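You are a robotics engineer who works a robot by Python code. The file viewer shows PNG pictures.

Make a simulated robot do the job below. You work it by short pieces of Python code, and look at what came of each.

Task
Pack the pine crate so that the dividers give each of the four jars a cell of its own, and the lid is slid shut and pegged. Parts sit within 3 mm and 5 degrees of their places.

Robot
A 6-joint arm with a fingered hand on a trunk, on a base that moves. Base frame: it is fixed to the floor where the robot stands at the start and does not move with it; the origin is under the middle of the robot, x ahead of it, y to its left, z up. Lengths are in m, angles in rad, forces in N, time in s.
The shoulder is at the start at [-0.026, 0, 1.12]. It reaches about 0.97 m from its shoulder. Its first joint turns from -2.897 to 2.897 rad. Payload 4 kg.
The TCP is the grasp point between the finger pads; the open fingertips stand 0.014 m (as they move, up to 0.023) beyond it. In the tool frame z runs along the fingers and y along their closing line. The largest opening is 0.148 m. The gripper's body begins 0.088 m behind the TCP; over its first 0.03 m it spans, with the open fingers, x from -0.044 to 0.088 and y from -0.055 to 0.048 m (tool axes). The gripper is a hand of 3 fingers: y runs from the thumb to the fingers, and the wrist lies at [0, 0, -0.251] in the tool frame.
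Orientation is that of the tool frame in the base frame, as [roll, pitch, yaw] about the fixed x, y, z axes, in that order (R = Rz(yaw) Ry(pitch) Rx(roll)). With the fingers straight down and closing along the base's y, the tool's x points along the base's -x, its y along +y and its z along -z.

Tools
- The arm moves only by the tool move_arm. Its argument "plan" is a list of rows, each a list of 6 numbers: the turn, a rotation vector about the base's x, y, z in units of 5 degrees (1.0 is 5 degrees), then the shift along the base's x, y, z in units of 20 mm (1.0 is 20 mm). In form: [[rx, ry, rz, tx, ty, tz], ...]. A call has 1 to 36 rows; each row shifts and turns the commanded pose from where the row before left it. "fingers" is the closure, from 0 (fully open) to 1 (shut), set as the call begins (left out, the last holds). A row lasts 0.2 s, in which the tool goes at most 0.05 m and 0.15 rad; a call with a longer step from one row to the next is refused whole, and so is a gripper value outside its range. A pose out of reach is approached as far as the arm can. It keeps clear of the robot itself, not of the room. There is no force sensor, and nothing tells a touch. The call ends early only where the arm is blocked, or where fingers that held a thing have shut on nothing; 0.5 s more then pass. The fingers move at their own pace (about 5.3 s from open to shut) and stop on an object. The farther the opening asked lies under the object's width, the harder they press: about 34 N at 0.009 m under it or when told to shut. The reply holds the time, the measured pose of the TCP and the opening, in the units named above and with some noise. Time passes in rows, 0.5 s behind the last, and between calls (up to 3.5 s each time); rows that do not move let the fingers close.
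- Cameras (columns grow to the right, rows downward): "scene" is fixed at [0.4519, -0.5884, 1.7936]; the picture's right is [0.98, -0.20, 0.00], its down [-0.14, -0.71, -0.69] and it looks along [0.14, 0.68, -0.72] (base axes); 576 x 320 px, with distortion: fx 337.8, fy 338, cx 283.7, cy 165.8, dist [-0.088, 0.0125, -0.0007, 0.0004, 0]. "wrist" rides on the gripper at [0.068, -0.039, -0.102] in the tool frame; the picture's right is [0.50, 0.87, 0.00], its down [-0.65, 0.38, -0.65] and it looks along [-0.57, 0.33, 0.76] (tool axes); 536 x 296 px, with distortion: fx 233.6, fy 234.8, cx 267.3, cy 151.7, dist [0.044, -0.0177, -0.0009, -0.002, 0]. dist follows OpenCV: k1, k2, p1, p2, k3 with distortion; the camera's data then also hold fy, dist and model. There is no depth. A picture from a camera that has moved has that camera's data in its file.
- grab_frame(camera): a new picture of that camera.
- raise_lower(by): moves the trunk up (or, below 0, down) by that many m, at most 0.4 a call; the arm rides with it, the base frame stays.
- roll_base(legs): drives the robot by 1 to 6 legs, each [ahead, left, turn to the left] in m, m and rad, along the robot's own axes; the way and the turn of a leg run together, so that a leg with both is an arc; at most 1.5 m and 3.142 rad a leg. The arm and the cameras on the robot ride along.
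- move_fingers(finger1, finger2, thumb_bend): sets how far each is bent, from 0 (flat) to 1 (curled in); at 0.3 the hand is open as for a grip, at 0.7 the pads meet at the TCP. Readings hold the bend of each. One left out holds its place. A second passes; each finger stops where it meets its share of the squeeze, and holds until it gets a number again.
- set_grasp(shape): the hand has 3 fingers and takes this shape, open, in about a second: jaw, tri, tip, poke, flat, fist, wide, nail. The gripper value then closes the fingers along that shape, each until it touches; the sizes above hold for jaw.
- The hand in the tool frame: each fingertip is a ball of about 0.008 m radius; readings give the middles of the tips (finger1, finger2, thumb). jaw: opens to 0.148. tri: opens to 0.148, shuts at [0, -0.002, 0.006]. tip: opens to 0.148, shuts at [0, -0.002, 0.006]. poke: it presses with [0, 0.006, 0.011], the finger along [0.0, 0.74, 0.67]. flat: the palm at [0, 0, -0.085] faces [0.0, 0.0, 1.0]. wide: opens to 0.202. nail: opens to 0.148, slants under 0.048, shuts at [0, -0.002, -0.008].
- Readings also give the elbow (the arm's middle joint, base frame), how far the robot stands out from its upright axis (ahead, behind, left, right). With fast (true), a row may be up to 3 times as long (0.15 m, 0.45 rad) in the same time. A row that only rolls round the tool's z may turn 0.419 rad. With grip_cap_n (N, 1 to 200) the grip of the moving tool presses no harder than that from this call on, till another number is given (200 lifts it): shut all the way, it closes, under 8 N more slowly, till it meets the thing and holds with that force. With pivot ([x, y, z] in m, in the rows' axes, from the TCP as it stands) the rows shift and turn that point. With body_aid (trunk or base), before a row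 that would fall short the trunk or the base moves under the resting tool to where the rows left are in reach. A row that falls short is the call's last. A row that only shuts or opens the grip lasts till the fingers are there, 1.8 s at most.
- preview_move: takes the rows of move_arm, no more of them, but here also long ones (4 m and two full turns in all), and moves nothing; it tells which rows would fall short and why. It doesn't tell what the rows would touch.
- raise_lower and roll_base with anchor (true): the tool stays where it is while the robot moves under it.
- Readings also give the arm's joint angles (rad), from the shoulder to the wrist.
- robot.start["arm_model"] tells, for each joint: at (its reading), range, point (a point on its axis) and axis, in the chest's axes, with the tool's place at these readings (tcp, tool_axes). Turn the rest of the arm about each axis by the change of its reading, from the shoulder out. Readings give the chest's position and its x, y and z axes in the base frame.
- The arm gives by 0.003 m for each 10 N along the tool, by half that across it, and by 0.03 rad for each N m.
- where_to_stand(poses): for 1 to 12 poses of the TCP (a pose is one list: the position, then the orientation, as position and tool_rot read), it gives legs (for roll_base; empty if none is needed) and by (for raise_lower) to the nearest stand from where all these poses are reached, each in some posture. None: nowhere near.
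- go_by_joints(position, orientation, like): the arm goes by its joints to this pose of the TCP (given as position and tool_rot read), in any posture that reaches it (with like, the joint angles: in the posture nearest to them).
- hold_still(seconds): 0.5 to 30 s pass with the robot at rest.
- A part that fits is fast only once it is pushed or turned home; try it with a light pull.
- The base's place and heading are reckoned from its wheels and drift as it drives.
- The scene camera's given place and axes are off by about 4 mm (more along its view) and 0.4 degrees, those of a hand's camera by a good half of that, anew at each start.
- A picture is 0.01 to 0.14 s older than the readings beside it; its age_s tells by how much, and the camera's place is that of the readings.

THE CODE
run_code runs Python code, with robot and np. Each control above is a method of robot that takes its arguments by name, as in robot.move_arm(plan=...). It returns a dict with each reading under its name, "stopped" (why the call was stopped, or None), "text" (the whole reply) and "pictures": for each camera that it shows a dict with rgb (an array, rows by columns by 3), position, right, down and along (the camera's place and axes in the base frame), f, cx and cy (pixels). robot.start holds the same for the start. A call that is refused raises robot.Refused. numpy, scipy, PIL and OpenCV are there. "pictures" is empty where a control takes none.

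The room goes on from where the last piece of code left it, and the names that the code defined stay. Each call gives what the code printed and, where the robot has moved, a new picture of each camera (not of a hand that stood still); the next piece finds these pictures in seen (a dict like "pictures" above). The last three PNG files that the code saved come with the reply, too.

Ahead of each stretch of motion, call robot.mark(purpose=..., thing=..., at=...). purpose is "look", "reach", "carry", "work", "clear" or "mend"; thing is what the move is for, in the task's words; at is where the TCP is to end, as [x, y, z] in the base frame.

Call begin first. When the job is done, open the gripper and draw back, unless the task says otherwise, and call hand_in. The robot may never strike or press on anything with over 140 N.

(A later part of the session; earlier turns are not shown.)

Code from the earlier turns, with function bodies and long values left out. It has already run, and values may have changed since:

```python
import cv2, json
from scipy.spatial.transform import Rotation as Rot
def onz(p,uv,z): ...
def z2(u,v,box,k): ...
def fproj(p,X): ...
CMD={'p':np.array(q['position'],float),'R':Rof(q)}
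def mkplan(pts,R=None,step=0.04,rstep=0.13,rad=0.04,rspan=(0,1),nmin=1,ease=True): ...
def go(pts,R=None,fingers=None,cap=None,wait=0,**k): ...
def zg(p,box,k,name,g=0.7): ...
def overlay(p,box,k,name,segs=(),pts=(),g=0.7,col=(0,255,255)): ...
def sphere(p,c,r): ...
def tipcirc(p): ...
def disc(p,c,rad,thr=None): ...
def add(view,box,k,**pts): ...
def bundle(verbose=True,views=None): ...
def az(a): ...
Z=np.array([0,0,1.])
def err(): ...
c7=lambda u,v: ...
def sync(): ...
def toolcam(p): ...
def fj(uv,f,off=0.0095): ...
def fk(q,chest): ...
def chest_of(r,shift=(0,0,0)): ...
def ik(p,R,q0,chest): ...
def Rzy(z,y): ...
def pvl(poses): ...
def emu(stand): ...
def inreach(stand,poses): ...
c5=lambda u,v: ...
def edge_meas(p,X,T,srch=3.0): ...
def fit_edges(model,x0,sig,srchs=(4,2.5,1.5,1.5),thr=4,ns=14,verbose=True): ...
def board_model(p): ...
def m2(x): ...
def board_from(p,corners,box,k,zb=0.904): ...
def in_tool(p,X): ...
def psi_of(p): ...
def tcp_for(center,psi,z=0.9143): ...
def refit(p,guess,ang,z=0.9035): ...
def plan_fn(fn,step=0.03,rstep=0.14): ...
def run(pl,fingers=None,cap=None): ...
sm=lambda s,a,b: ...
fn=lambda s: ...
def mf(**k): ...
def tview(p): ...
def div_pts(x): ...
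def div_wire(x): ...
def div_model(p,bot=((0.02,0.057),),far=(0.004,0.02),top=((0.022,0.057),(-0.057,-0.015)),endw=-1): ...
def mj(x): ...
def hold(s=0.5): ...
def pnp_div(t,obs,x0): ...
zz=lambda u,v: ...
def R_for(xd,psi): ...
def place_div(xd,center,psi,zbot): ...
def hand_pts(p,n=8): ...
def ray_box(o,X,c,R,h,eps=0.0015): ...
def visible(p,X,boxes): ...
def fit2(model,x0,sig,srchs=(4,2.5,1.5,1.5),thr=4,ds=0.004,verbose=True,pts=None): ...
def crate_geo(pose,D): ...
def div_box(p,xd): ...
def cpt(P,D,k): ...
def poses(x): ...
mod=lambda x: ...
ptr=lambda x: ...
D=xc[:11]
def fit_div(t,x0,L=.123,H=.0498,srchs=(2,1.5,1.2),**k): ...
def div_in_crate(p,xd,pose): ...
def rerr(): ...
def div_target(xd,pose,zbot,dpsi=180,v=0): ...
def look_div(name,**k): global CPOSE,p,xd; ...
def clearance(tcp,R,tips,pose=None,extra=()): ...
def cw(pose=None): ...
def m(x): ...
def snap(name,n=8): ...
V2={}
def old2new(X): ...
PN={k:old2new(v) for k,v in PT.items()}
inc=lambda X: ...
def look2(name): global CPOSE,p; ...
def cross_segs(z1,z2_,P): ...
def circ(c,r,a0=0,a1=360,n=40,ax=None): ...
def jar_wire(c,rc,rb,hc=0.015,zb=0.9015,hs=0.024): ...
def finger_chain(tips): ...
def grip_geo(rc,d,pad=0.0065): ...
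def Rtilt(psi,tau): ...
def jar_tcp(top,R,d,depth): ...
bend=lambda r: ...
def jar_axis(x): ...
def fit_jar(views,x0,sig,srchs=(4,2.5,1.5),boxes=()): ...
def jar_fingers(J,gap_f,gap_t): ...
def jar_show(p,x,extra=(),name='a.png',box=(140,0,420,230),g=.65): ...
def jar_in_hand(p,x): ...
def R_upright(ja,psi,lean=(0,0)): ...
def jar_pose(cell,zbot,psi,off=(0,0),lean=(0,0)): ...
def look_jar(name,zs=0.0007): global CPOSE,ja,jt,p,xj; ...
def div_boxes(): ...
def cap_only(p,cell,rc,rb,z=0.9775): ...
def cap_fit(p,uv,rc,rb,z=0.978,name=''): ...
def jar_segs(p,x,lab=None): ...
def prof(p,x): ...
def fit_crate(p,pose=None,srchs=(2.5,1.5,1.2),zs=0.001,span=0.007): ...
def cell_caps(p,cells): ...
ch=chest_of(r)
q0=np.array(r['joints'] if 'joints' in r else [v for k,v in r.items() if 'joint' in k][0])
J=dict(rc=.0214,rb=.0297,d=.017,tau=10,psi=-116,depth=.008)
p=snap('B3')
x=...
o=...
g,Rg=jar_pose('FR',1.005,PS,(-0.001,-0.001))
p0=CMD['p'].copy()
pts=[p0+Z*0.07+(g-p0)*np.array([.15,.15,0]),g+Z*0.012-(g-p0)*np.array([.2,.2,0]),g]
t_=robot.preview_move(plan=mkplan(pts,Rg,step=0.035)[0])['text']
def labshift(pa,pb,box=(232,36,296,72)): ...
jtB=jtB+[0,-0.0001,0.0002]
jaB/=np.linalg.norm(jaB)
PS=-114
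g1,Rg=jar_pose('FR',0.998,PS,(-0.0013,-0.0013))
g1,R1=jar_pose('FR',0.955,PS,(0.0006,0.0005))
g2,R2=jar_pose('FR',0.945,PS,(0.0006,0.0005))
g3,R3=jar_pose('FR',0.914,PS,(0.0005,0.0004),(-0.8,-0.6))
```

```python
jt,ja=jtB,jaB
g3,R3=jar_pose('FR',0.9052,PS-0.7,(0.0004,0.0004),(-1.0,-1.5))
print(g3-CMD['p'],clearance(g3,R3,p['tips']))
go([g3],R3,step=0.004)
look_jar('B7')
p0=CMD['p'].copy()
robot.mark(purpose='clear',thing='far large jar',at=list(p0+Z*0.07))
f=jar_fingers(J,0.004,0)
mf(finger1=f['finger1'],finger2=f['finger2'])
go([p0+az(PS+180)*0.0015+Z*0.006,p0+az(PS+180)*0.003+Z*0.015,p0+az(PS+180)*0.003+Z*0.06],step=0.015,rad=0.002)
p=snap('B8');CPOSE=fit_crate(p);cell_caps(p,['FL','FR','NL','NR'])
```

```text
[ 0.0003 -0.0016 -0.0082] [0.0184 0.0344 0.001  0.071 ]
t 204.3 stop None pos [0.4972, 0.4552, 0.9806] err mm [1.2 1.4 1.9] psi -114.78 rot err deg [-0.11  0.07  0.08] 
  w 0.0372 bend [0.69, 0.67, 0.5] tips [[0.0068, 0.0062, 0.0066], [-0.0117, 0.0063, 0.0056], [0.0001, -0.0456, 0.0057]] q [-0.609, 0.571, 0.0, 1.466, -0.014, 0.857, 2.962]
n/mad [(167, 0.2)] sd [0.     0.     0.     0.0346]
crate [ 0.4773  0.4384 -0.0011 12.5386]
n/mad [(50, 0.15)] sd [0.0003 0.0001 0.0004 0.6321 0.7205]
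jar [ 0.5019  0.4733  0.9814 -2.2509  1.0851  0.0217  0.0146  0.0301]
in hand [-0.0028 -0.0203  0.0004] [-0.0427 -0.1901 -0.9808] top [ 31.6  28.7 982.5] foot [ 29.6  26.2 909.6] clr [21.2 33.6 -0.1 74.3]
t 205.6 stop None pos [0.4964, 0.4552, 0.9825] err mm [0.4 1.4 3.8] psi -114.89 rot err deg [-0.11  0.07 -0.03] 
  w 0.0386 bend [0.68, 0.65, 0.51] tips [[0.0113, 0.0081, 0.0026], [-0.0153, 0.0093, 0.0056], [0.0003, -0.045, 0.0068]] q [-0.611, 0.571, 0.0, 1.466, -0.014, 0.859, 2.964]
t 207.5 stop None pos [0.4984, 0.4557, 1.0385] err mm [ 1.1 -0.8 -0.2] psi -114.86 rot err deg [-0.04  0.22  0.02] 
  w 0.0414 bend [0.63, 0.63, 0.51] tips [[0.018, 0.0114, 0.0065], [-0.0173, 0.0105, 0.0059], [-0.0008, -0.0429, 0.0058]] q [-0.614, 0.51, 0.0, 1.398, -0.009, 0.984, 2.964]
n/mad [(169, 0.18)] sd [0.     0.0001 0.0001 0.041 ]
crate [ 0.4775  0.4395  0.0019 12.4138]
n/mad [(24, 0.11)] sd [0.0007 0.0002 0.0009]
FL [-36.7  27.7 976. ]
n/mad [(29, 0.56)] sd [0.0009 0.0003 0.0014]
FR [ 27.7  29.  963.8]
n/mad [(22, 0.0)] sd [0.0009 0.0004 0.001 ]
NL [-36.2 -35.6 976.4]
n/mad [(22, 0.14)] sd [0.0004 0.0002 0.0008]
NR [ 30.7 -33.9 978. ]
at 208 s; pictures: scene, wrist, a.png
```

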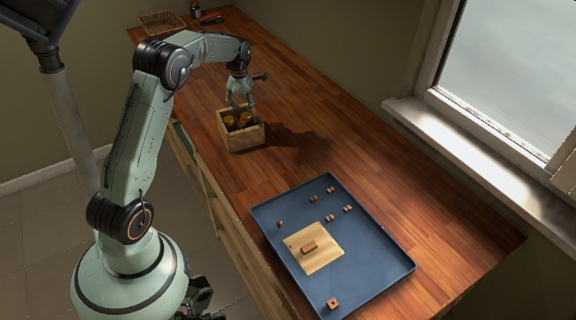

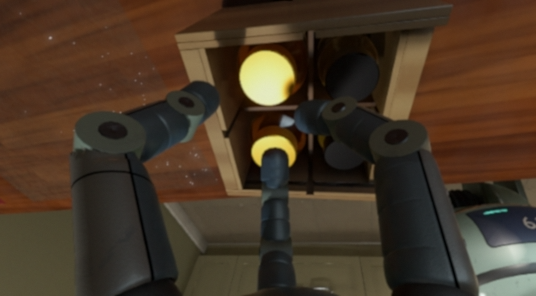

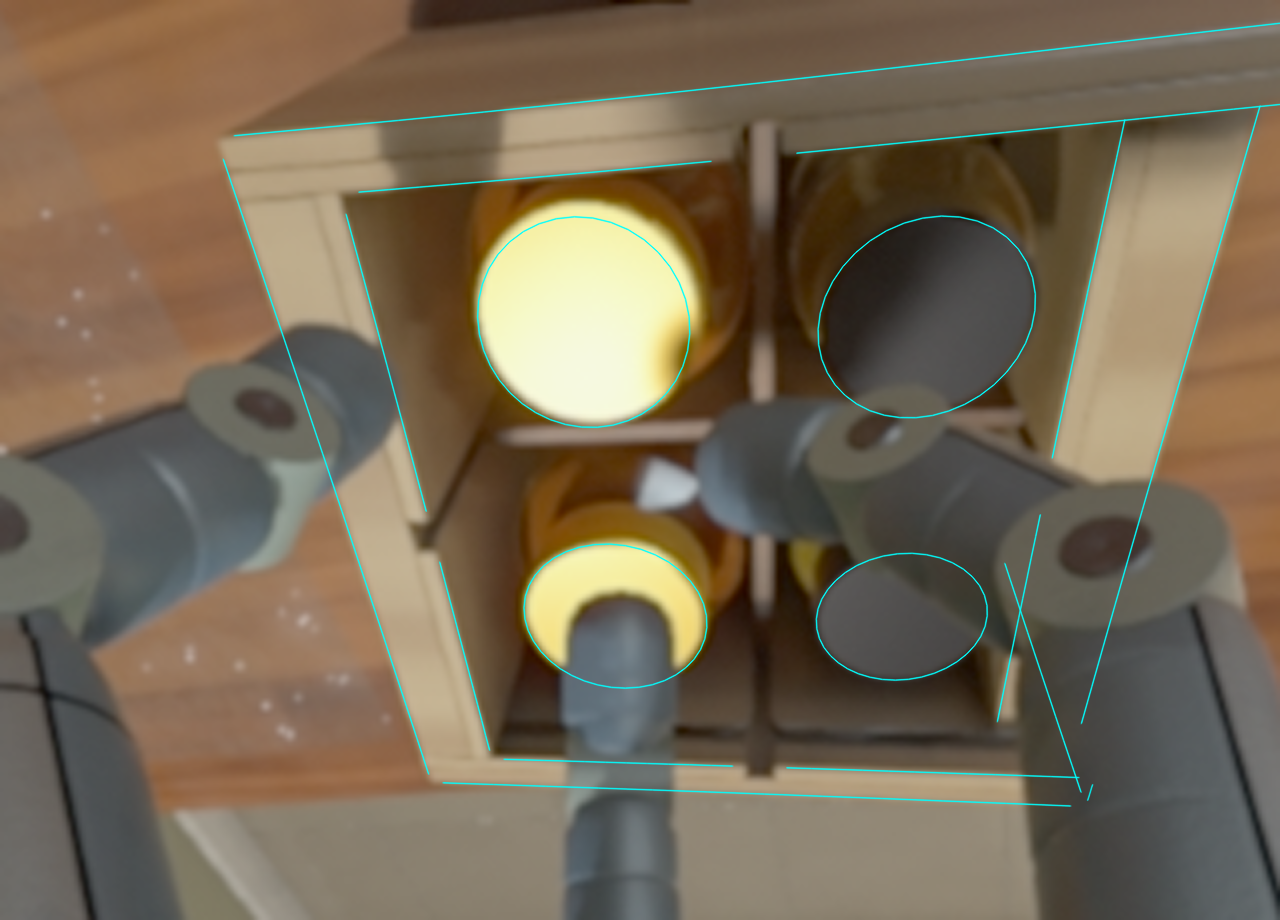

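```python
from scipy.optimize import least_squares
def cap_blob(p,seed,thr,rc):
    g=p['f32'][...,0];G=cv2.resize(g,None,fx=4,fy=4,interpolation=cv2.INTER_CUBIC);n,l=cv2.connectedComponents((G>thr).astype(np.uint8));m=(l==l[int(seed[1]*4),int(seed[0]*4)]).astype(np.uint8)
    c=cv2.convexHull(max(cv2.findContours(m,cv2.RETR_EXTERNAL,cv2.CHAIN_APPROX_NONE)[0],key=len))[:,0];uv=(c+.5)/4-.5
    def f(x):
        X=np.array([onz(p,u,x[2]) for u in uv]);return np.linalg.norm(X[:,:2]-x[:2],axis=1)-rc
    s=least_squares(f,onz(p,seed,.977),loss='soft_l1',f_scale=.0003);print((Rot.from_euler('z',-CPOSE[3],degrees=True).apply(s.x-CPOSE[:3])*1000).round(1),np.abs(s.fun).mean());return s.x
for rc in(.0205,.021):x=cap_blob(p,z2(585,310,(120,0,440,230),4),200,rc)
overlay(p,(150,0,430,210),5,'a.png',[circ(x,.0214)]+crate_geo(CPOSE,D)[0]+cross_segs(.954,.954,cw()),g=.55)
zg(V2['B7'],(140,0,440,260),4,'b.png',.55)
```

```text
[ 32.7  26.2 971.7] 6.550208431478775e-05
[ 31.1  27.1 967.6] 6.710054771378007e-05
at 208 s; pictures: a.png, b.png
```

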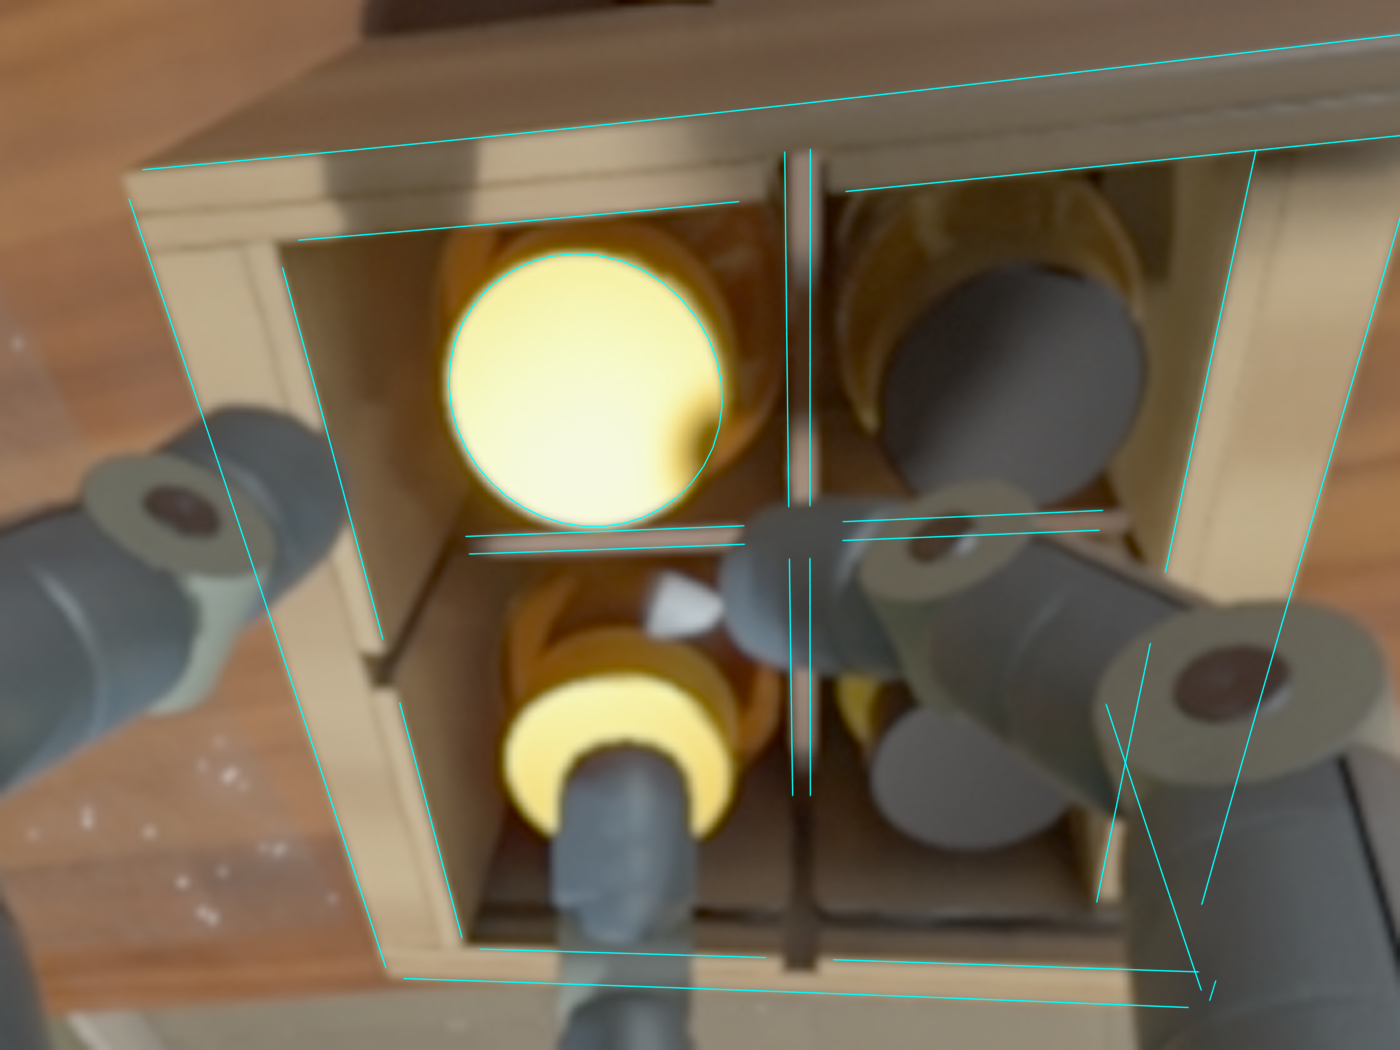

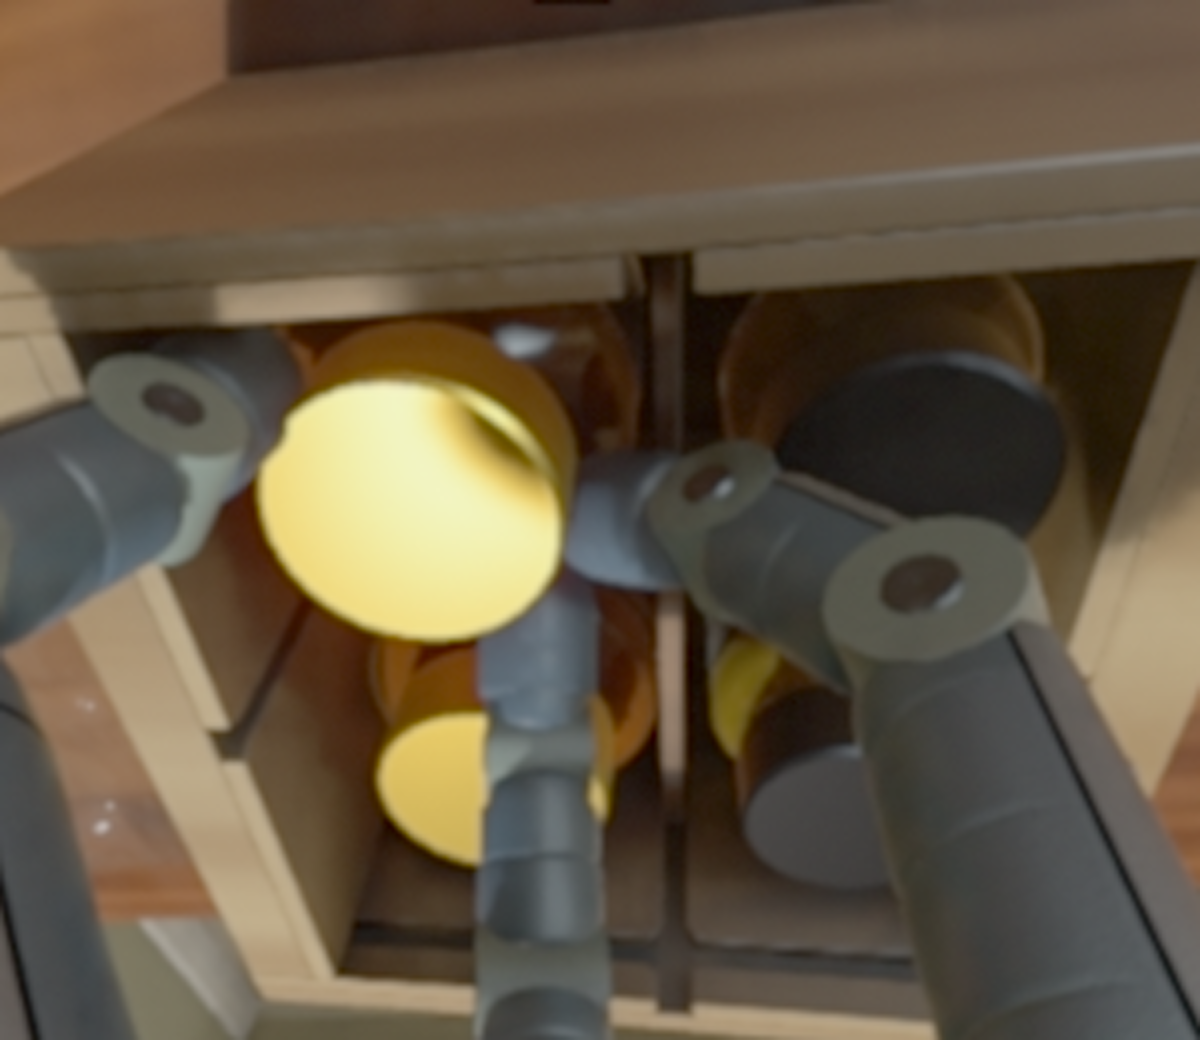

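```python
from PIL import Image
print({k:np.round(v,4) for k,v in PN.items()})
cL=np.array([0.64,-0.099,0.91]);ims=[]
for n,v in V2.items():
    d=cL-v['position'];
    if d@v['along']<0.03: continue
    uv=fproj(v,cL)
    if 0<uv[0]<536 and 0<uv[1]<296 and np.linalg.norm(d)<0.36:
        print(n,uv.round(),np.linalg.norm(d).round(3));im=np.clip(v['f32'],0,255).astype(np.uint8).copy();cv2.putText(im,n,(5,20),0,.7,(255,255,0),2);ims.append(im)
while len(ims)%3:ims.append(ims[0]*0)
Image.fromarray(np.vstack([np.hstack(ims[i:i+3]) for i in range(0,len(ims),3)])).save('a.png')
```

```text
{'lc1': array([ 0.5528, -0.0611,  0.9055]), 'lh': array([ 0.572 , -0.0873,  0.9058]), 'Lf': array([0.6728, 0.0921, 0.9507]), 'Ln': array([ 0.7208, -0.0338,  0.9521]), 'Sf': array([0.7404, 0.1119, 0.9517]), 'Sn': array([ 0.7844, -0.0031,  0.952 ]), 'Sm': array([0.7658, 0.0489, 0.9501]), 's1': array([0.6054, 0.0283, 0.9735]), 'peg': array([ 0.5524, -0.0161,  0.9357]), 'lc4': array([ 0.6778, -0.0133,  0.9058]), 'jB': array([ 0.7846, -0.083 ,  0.9744]), 's2': array([ 0.8623, -0.1912,  0.9728]), 'jA': array([ 0.7125, -0.2354,  0.9732]), 'bh': array([ 0.6476, -0.279 ,  0.9199]), 'lc2': array([ 0.6028, -0.1862,  0.9055]), 'lc3': array([ 0.7268, -0.1358,  0.9044]), 'cFL': array([0.3845, 0.4974, 0.9994]), 'cFR': array([0.5271, 0.5321, 0.995 ]), 'cNR': array([0.5594, 0.3847, 0.9952]), 'ch': array([0.4514, 0.3683, 0.9827]), 'Sb': array([0.7643, 0.0469, 0.9264]), 'cNRi': array([0.5489, 0.3828, 0.9978]), 'bA': array([0.4231, 0.2608, 0.9021]), 'bB': array([0.5438, 0.2871, 0.8998]), 'bC': array([0.5541, 0.2401, 0.9025]), 'bD': array([0.4339, 0.2128, 0.9023])}
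l0 [120. 121.] 0.25
l1 [ 97. 151.] 0.224
l2 [ 97. 151.] 0.224
l3 [110. 135.] 0.237
j0 [486. 183.] 0.316
j1 [520. 209.] 0.307
j2 [519. 210.] 0.307
j3 [499. 192.] 0.315
j4 [499. 192.] 0.315
k0 [147. 101.] 0.271
k1 [126. 116.] 0.247
k2 [139. 105.] 0.26
B0 [278. 183.] 0.295
B1 [272. 204.] 0.272
B2 [275. 191.] 0.285
B3 [275. 191.] 0.285
at 208 s; pictures: a.png
```

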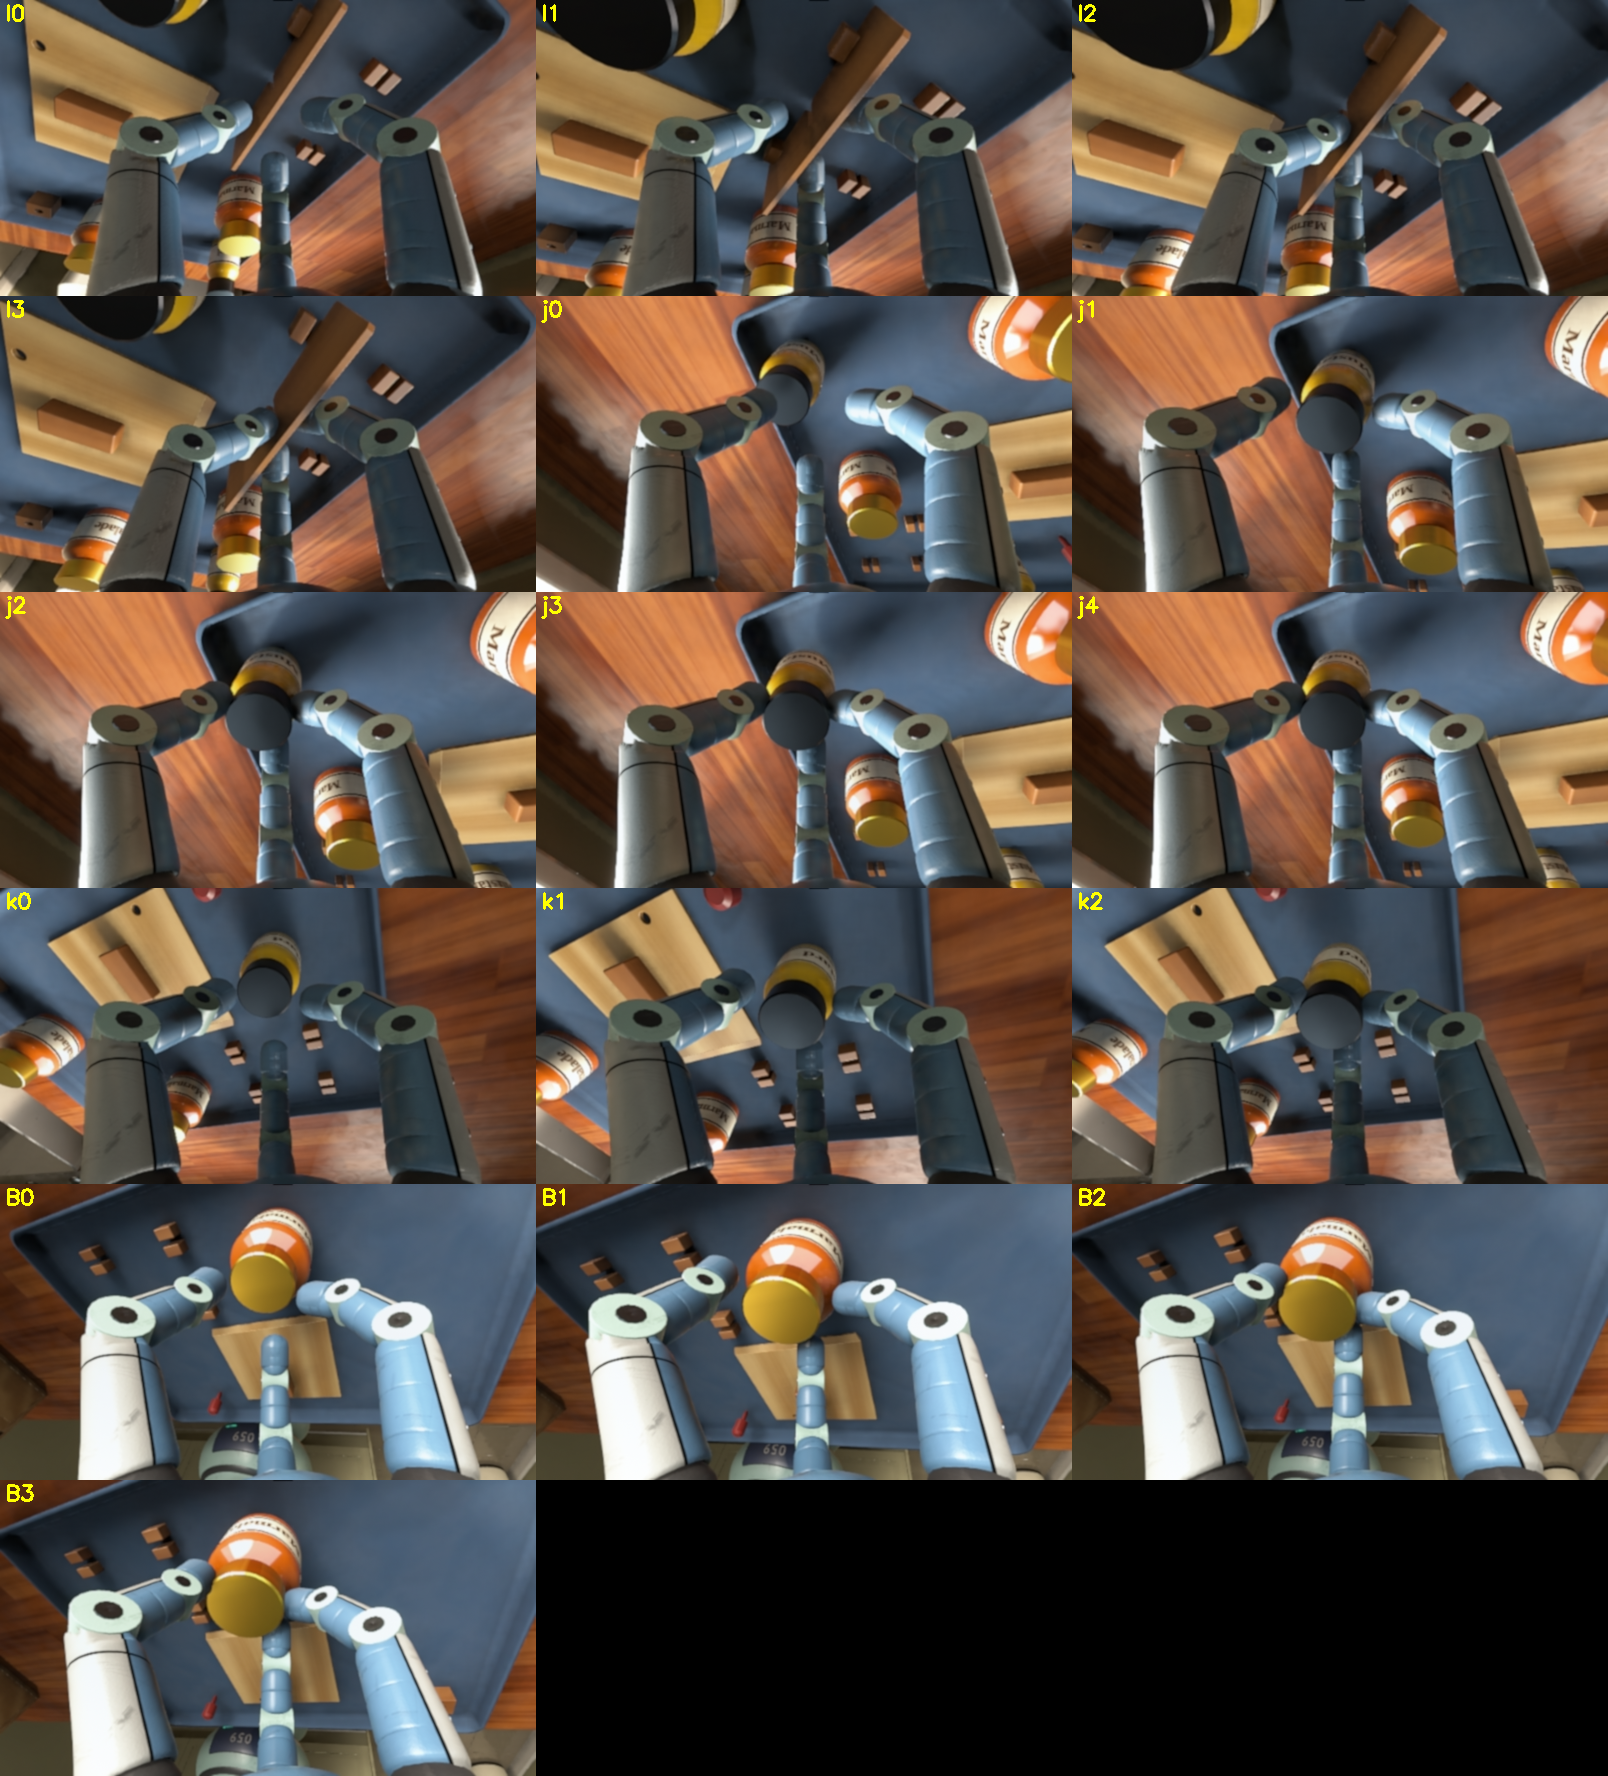

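```python
zg(V2['l3'],(0,20,230,200),6,'a.png',.65)
zg(V2['k1'],(0,0,240,180),6,'b.png',.65)
zg(V2['B0'],(195,120,355,240),9,'c.png',.8)
```

```text
at 208 s; pictures: a.png, b.png, c.png
```

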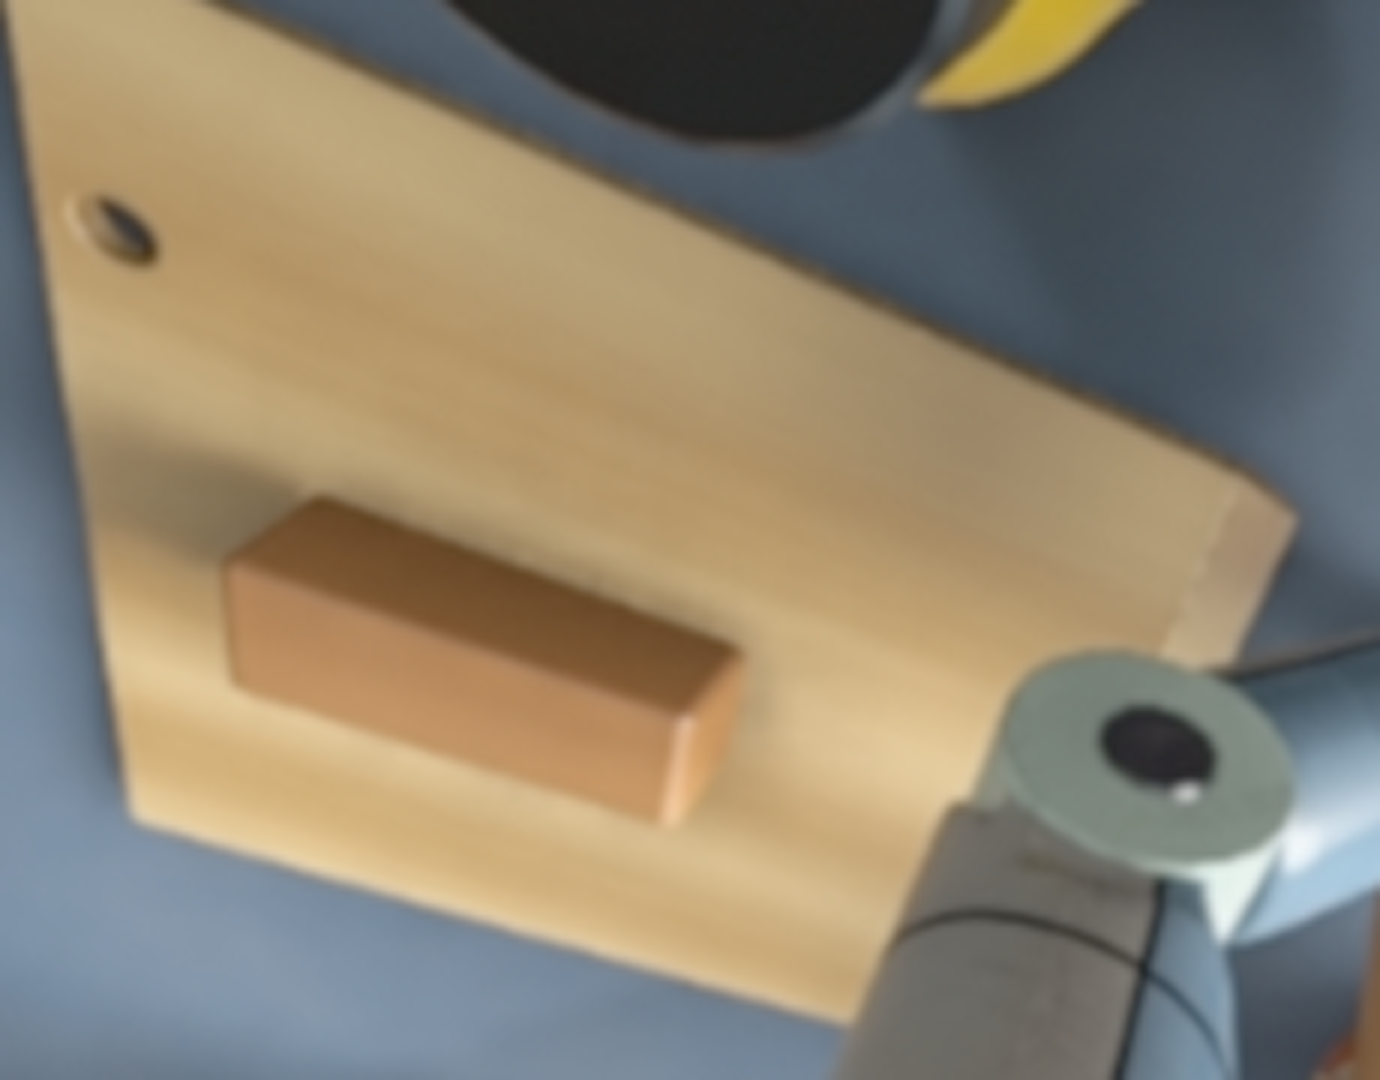

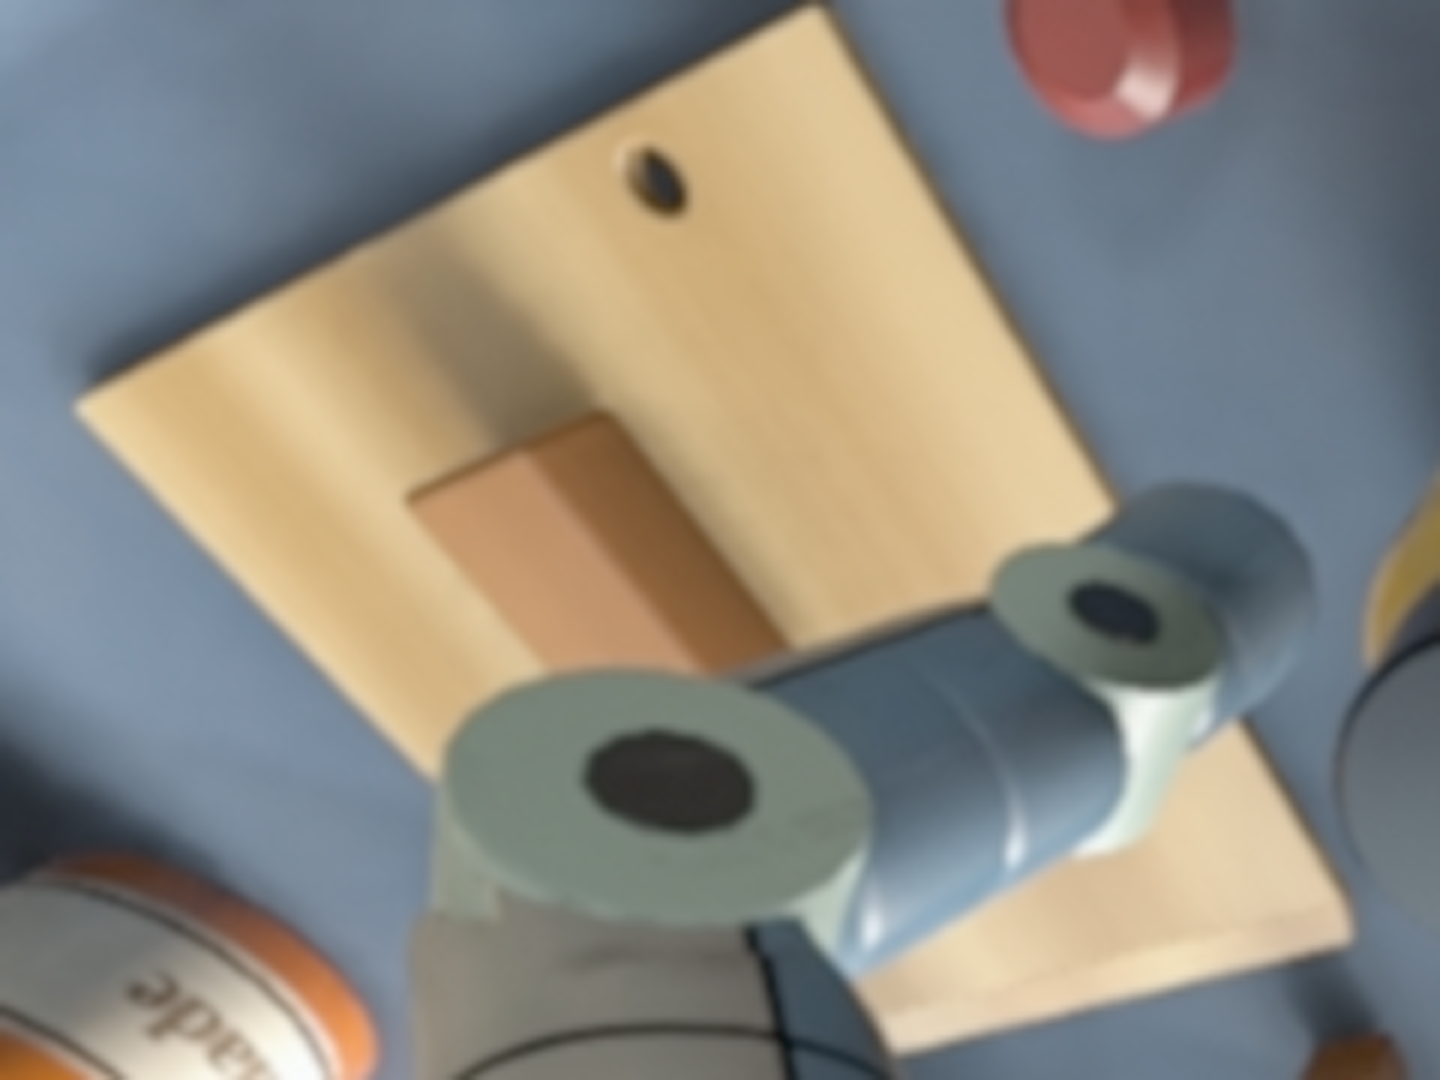

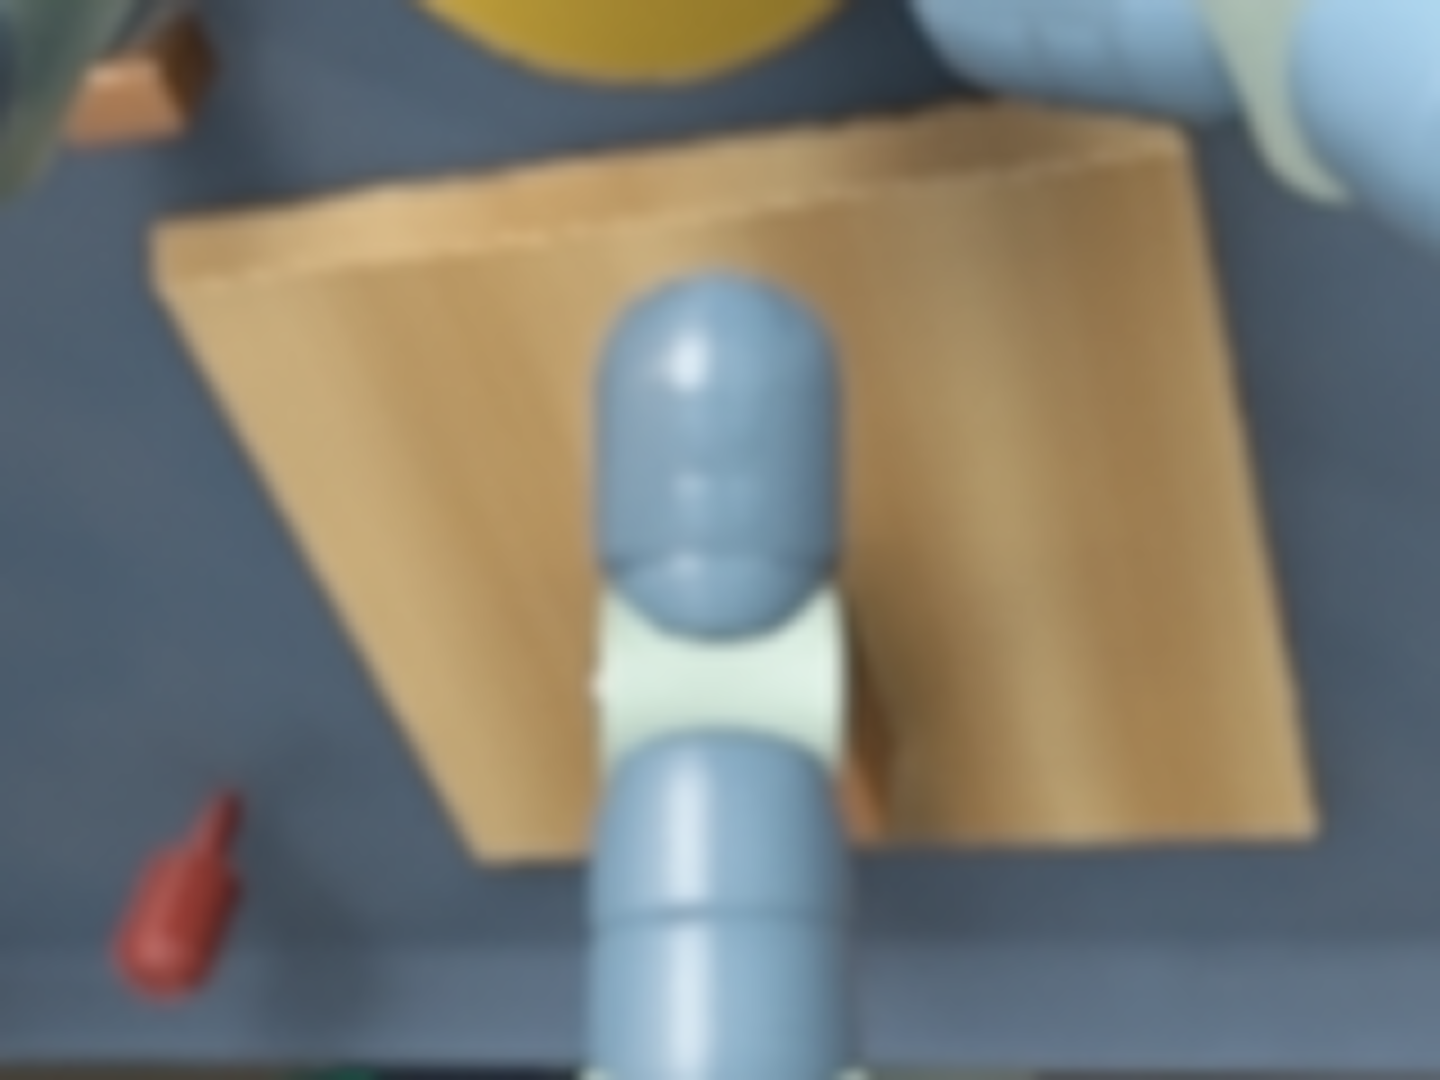

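```python
def lid_R(ps): return Rot.from_euler('z',ps[3],degrees=True)*Rot.from_rotvec(np.radians([ps[4],ps[5],0]))
def lid_geo(ps,L):
    "ps: origin (top face, middle of trailing edge), yaw of its u axis, tilts about u and v"
    W,Lb,Lt,Wt,dt,h0,h1,hw,hh,uh,vh,th=L;R=lid_R(ps).as_matrix();c=np.array(ps[:3]);P=lambda u,v,z:c+R@np.array([u,v,z]);e=.002;S=[]
    for s in(-1,1):
        S+=[(P(s*W,e,0),P(s*W,Lb-e,0)),(P(s*hw,h0+e,hh),P(s*hw,h1-e,hh)),(P(s*hw,h0+e,0),P(s*hw,h1-e,0))]
    S+=[(P(-W+e,0,0),P(W-e,0,0)),(P(-Wt+e,Lt,-dt),P(Wt-e,Lt,-dt))]
    for h in(h0,h1): S+=[(P(-hw+e,h,hh),P(hw-e,h,hh)),(P(-hw+e,h,0),P(hw-e,h,0))]
    return S,[(P(0,(h0+h1)/2,hh/2),R,np.array([hw,(h1-h0)/2,hh/2])-0.0003)],P
l3,k1,b0=V2['l3'],V2['k1'],V2['B0']
A_=lambda u,v:(l3,z2(u,v,(0,20,230,200),6));B_=lambda u,v:(k1,z2(u,v,(0,0,240,180),6));C_=lambda u,v:(b0,z2(u,v,(195,120,355,240),9))
def corr(x):
    W,Lb,Lt,Wt,dt,h0,h1,hw,hh,uh,vh,th=x[6:];P=lid_geo(x[:6],x[6:])[2]
    return [(A_(132,818),P(W,0,0)),(A_(1240,478),P(-W,Lb,0)),(A_(1298,517),P(-Wt,Lt,-dt)),(A_(320,494),P(-hw,h0,0)),(A_(228,563),P(-hw,h0,hh)),(A_(234,685),P(hw,h0,hh)),(A_(686,714),P(-hw,h1,hh)),(A_(672,826),P(hw,h1,hh)),(A_(746,654),P(-hw,h1,0)),(A_(113,229),P(uh,vh,0)),
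    (B_(75,405),P(W,0,0)),(B_(818,2),P(-W,0,0)),(B_(1341,895),P(-W,Lb,0)),(B_(1352,940),P(-Wt,Lt,-dt)),(B_(606,408),P(-hw,h0,0)),(B_(524,448),P(-hw,h0,hh)),(B_(405,498),P(hw,h0,hh)),(B_(652,178),P(uh,vh,0)),
    (C_(478,864),P(-W,0,0)),(C_(1319,836),P(W,0,0)),(C_(157,290),P(-W,Lb,0)),(C_(151,228),P(-Wt,Lt,-dt)),(C_(1188,142),P(W,Lb,0))]
x0=np.array([0.578,-0.1236,0.906,-69,0,0,.067,.125,.133,.065,.003,.027,.077,.009,.016,-.036,.007,.005]);sg=np.array([.01,.01,.003,3,1e-4,1e-4]+[.005]*4+[.001]+[.005]*7)
s=least_squares(lambda y:np.concatenate([(fproj(o[0],X)-o[1])/.7 for o,X in corr(x0+y*sg)]+[y]),np.zeros(18));xl=x0+s.x*sg;print(xl,np.abs(s.fun[:-18]).mean())
vs=[V2[n] for n in('l0','l2','l3','k0','k1','k2','B0','B1','B2','j0','j3')]
def mod(x):
    out=[]
    for i,v in enumerate(vs):
        ps=x[:6].copy();ps[:4]+=x[18+4*i:22+4*i];out.append((v,)+lid_geo(ps,x[6:18])[:2])
    return out
xx=fit2(mod,np.r_[xl,np.zeros(4*len(vs))],np.r_[[.002,.002,.001,1,0,0],[.001,0,.001,0,.0005,.001,.001,.001,.001,0,0,0],[.001,.001,.0008,.3]*len(vs)],srchs=(3,2,1.2),ds=.006)
print(xx[:6],xx[6:18]);LID=xx[6:18].copy();LP=xx[:6].copy()
m=mod(xx);overlay(l3,(0,20,230,200),6,'a.png',m[2][1],g=.65)
```

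```text
[  0.5786  -0.124    0.9072 -68.2261  -0.       0.       0.0677   0.1243
   0.133    0.0649   0.0021   0.0256   0.0741   0.0102   0.016   -0.0365
   0.0069   0.005 ] 0.7296934921757652
n/mad [(75, 0.13), (61, 0.19), (89, 0.17), (70, 0.11), (73, 0.1), (67, 0.1), (68, 0.1), (67, 0.1), (51, 0.08), (29, 0.19), (37, 0.19)] sd [0.0004 0.0004 0.0004 0.1138 0.0001 0.0003 0.0003 0.0001 0.0002 0.0001
 0.0001 0.0004 0.0005 0.0004]
[  0.5782  -0.1235   0.9072 -68.332   -0.       0.    ] [ 0.0677  0.1243  0.1331  0.0649  0.0018  0.0256  0.0737  0.0105  0.0171
 -0.0365  0.0069  0.005 ]
at 208 s; pictures: a.png
```

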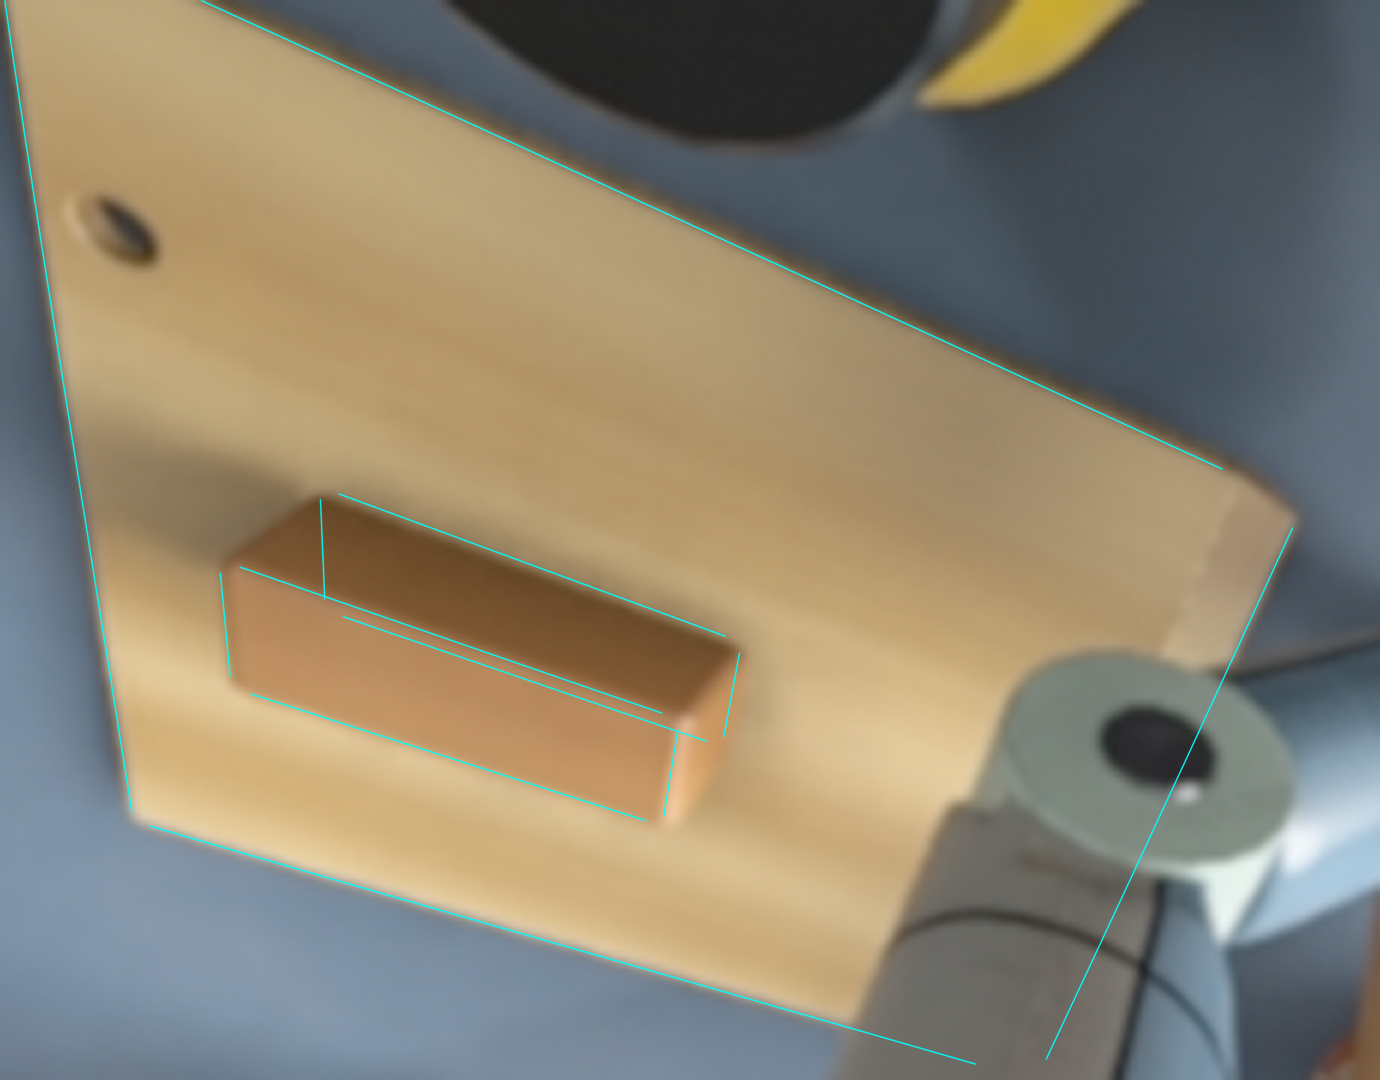

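```python
ims=[]
cC=np.array([0.476,0.44,0.98])
for n,v in V2.items():
    d=cC-v['position']
    if np.linalg.norm(d)<0.3 and n[0] in 'ljk':
        im=(255*(np.clip(v['f32'],0,255)/255)**.65).astype(np.uint8).copy();cv2.putText(im,n+' %d'%psi_of(Rot.from_matrix(v['R'])) if True else n,(5,20),0,.7,(255,255,0),2);ims.append(im)
while len(ims)%3:ims.append(ims[0]*0)
Image.fromarray(np.vstack([np.hstack(ims[i:i+3]) for i in range(0,len(ims),3)])).save('a.png')
def rect(p,f,a0,a1,z0,z1,res=0.00012,g=.5,grid=True):
    a,z=np.meshgrid(np.arange(a0,a1,res),np.arange(z1,z0,-res));O=f(0,0);X=O+a[...,None]*(f(1,0)-O)+z[...,None]*(f(0,1)-O);uv=fproj(p,X).astype(np.float32)
    im=cv2.remap(p['f32'].astype(np.float32),uv[...,0],uv[...,1],cv2.INTER_CUBIC);im=(255*np.clip(im/np.percentile(im,97),0,1)**g).astype(np.uint8)
    for zz in np.arange(np.ceil(z0/.005)*.005,z1,.005):
        y=int((z1-zz)/res);cv2.putText(im,'%.3f'%zz,(2,y),0,.4,(255,255,0),1)
        for xx in range(50,im.shape[1],100):cv2.line(im,(xx,y),(xx+8,y),(0,255,255),1)
    return im
o=[]
for n,c,s in(('B8',[0.4775,0.4395,0.0019,12.4138],-1),('B6',[0.4765,0.4399,0.0023,12.2927],-1),('B7',[0.4773,0.4384,-0.0011,12.5386],-1),('A6',[0.4764,0.4395,0.0014,12.5666],1),('A7',[0.476,0.4386,0.0015,12.6015],-1)):
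    P=crate_geo(np.array(c),D)[2];o.append(rect(V2[n],lambda a,z:P(s*.0638,a,z),-.08,.08,.97,1.0))
Image.fromarray(np.vstack(o)).save('b.png')
```

```text
Traceback (most recent call last):
  File "code103", line 6, in <module>
    im=(255*(np.clip(v['f32'],0,255)/255)**.65).astype(np.uint8).copy();cv2.putText(im,n+' %d'%psi_of(Rot.from_matrix(v['R'])) if True else n,(5,20),0,.7,(255,255,0),2);ims.append(im)
                                                                                               ~~~~~~^^^^^^^^^^^^^^^^^^^^^^^^^
  File "code28", line 6, in psi_of
    def psi_of(p): return np.degrees(np.arctan2(p['R'][1,1],p['R'][0,1]))
                                                ~^^^^^
TypeError: Single rotation is not subscriptable.
at 208 s; pictures: none, as the robot has not moved
```

```python
ims=[]
for n,v in V2.items():
    d=cC-v['position']
    if np.linalg.norm(d)<0.3 and n[0] in 'ljk':
        im=(255*(np.clip(v['f32'],0,255)/255)**.65).astype(np.uint8).copy();cv2.putText(im,n+' %d'%psi_of(v),(5,20),0,.7,(255,255,0),2);ims.append(im)
while len(ims)%3:ims.append(ims[0]*0)
Image.fromarray(np.vstack([np.hstack(ims[i:i+3]) for i in range(0,len(ims),3)])).save('a.png')
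def rect(p,f,a0,a1,z0,z1,res=0.00012,g=.5,grid=True):
    a,z=np.meshgrid(np.arange(a0,a1,res),np.arange(z1,z0,-res));O=f(0,0);X=O+a[...,None]*(f(1,0)-O)+z[...,None]*(f(0,1)-O);uv=fproj(p,X).astype(np.float32)
    im=cv2.remap(p['f32'].astype(np.float32),uv[...,0],uv[...,1],cv2.INTER_CUBIC);im=(255*np.clip(im/np.percentile(im,97),0,1)**g).astype(np.uint8)
    for zz in np.arange(np.ceil(z0/.005)*.005,z1,.005):
        y=int((z1-zz)/res);cv2.putText(im,'%.3f'%zz,(2,y),0,.4,(255,255,0),1)
        for xx in range(50,im.shape[1],100):cv2.line(im,(xx,y),(xx+8,y),(0,255,255),1)
    return im
o=[]
for n,c,s in(('B8',[0.4775,0.4395,0.0019,12.4138],-1),('B6',[0.4765,0.4399,0.0023,12.2927],-1),('B7',[0.4773,0.4384,-0.0011,12.5386],-1),('A6',[0.4764,0.4395,0.0014,12.5666],1),('A7',[0.476,0.4386,0.0015,12.6015],-1)):
    P=crate_geo(np.array(c),D)[2];o.append(rect(V2[n],lambda a,z:P(s*.0638,a,z),-.08,.08,.97,1.0))
Image.fromarray(np.vstack(o)).save('b.png')
```

```text
at 208 s; pictures: a.png, b.png
```

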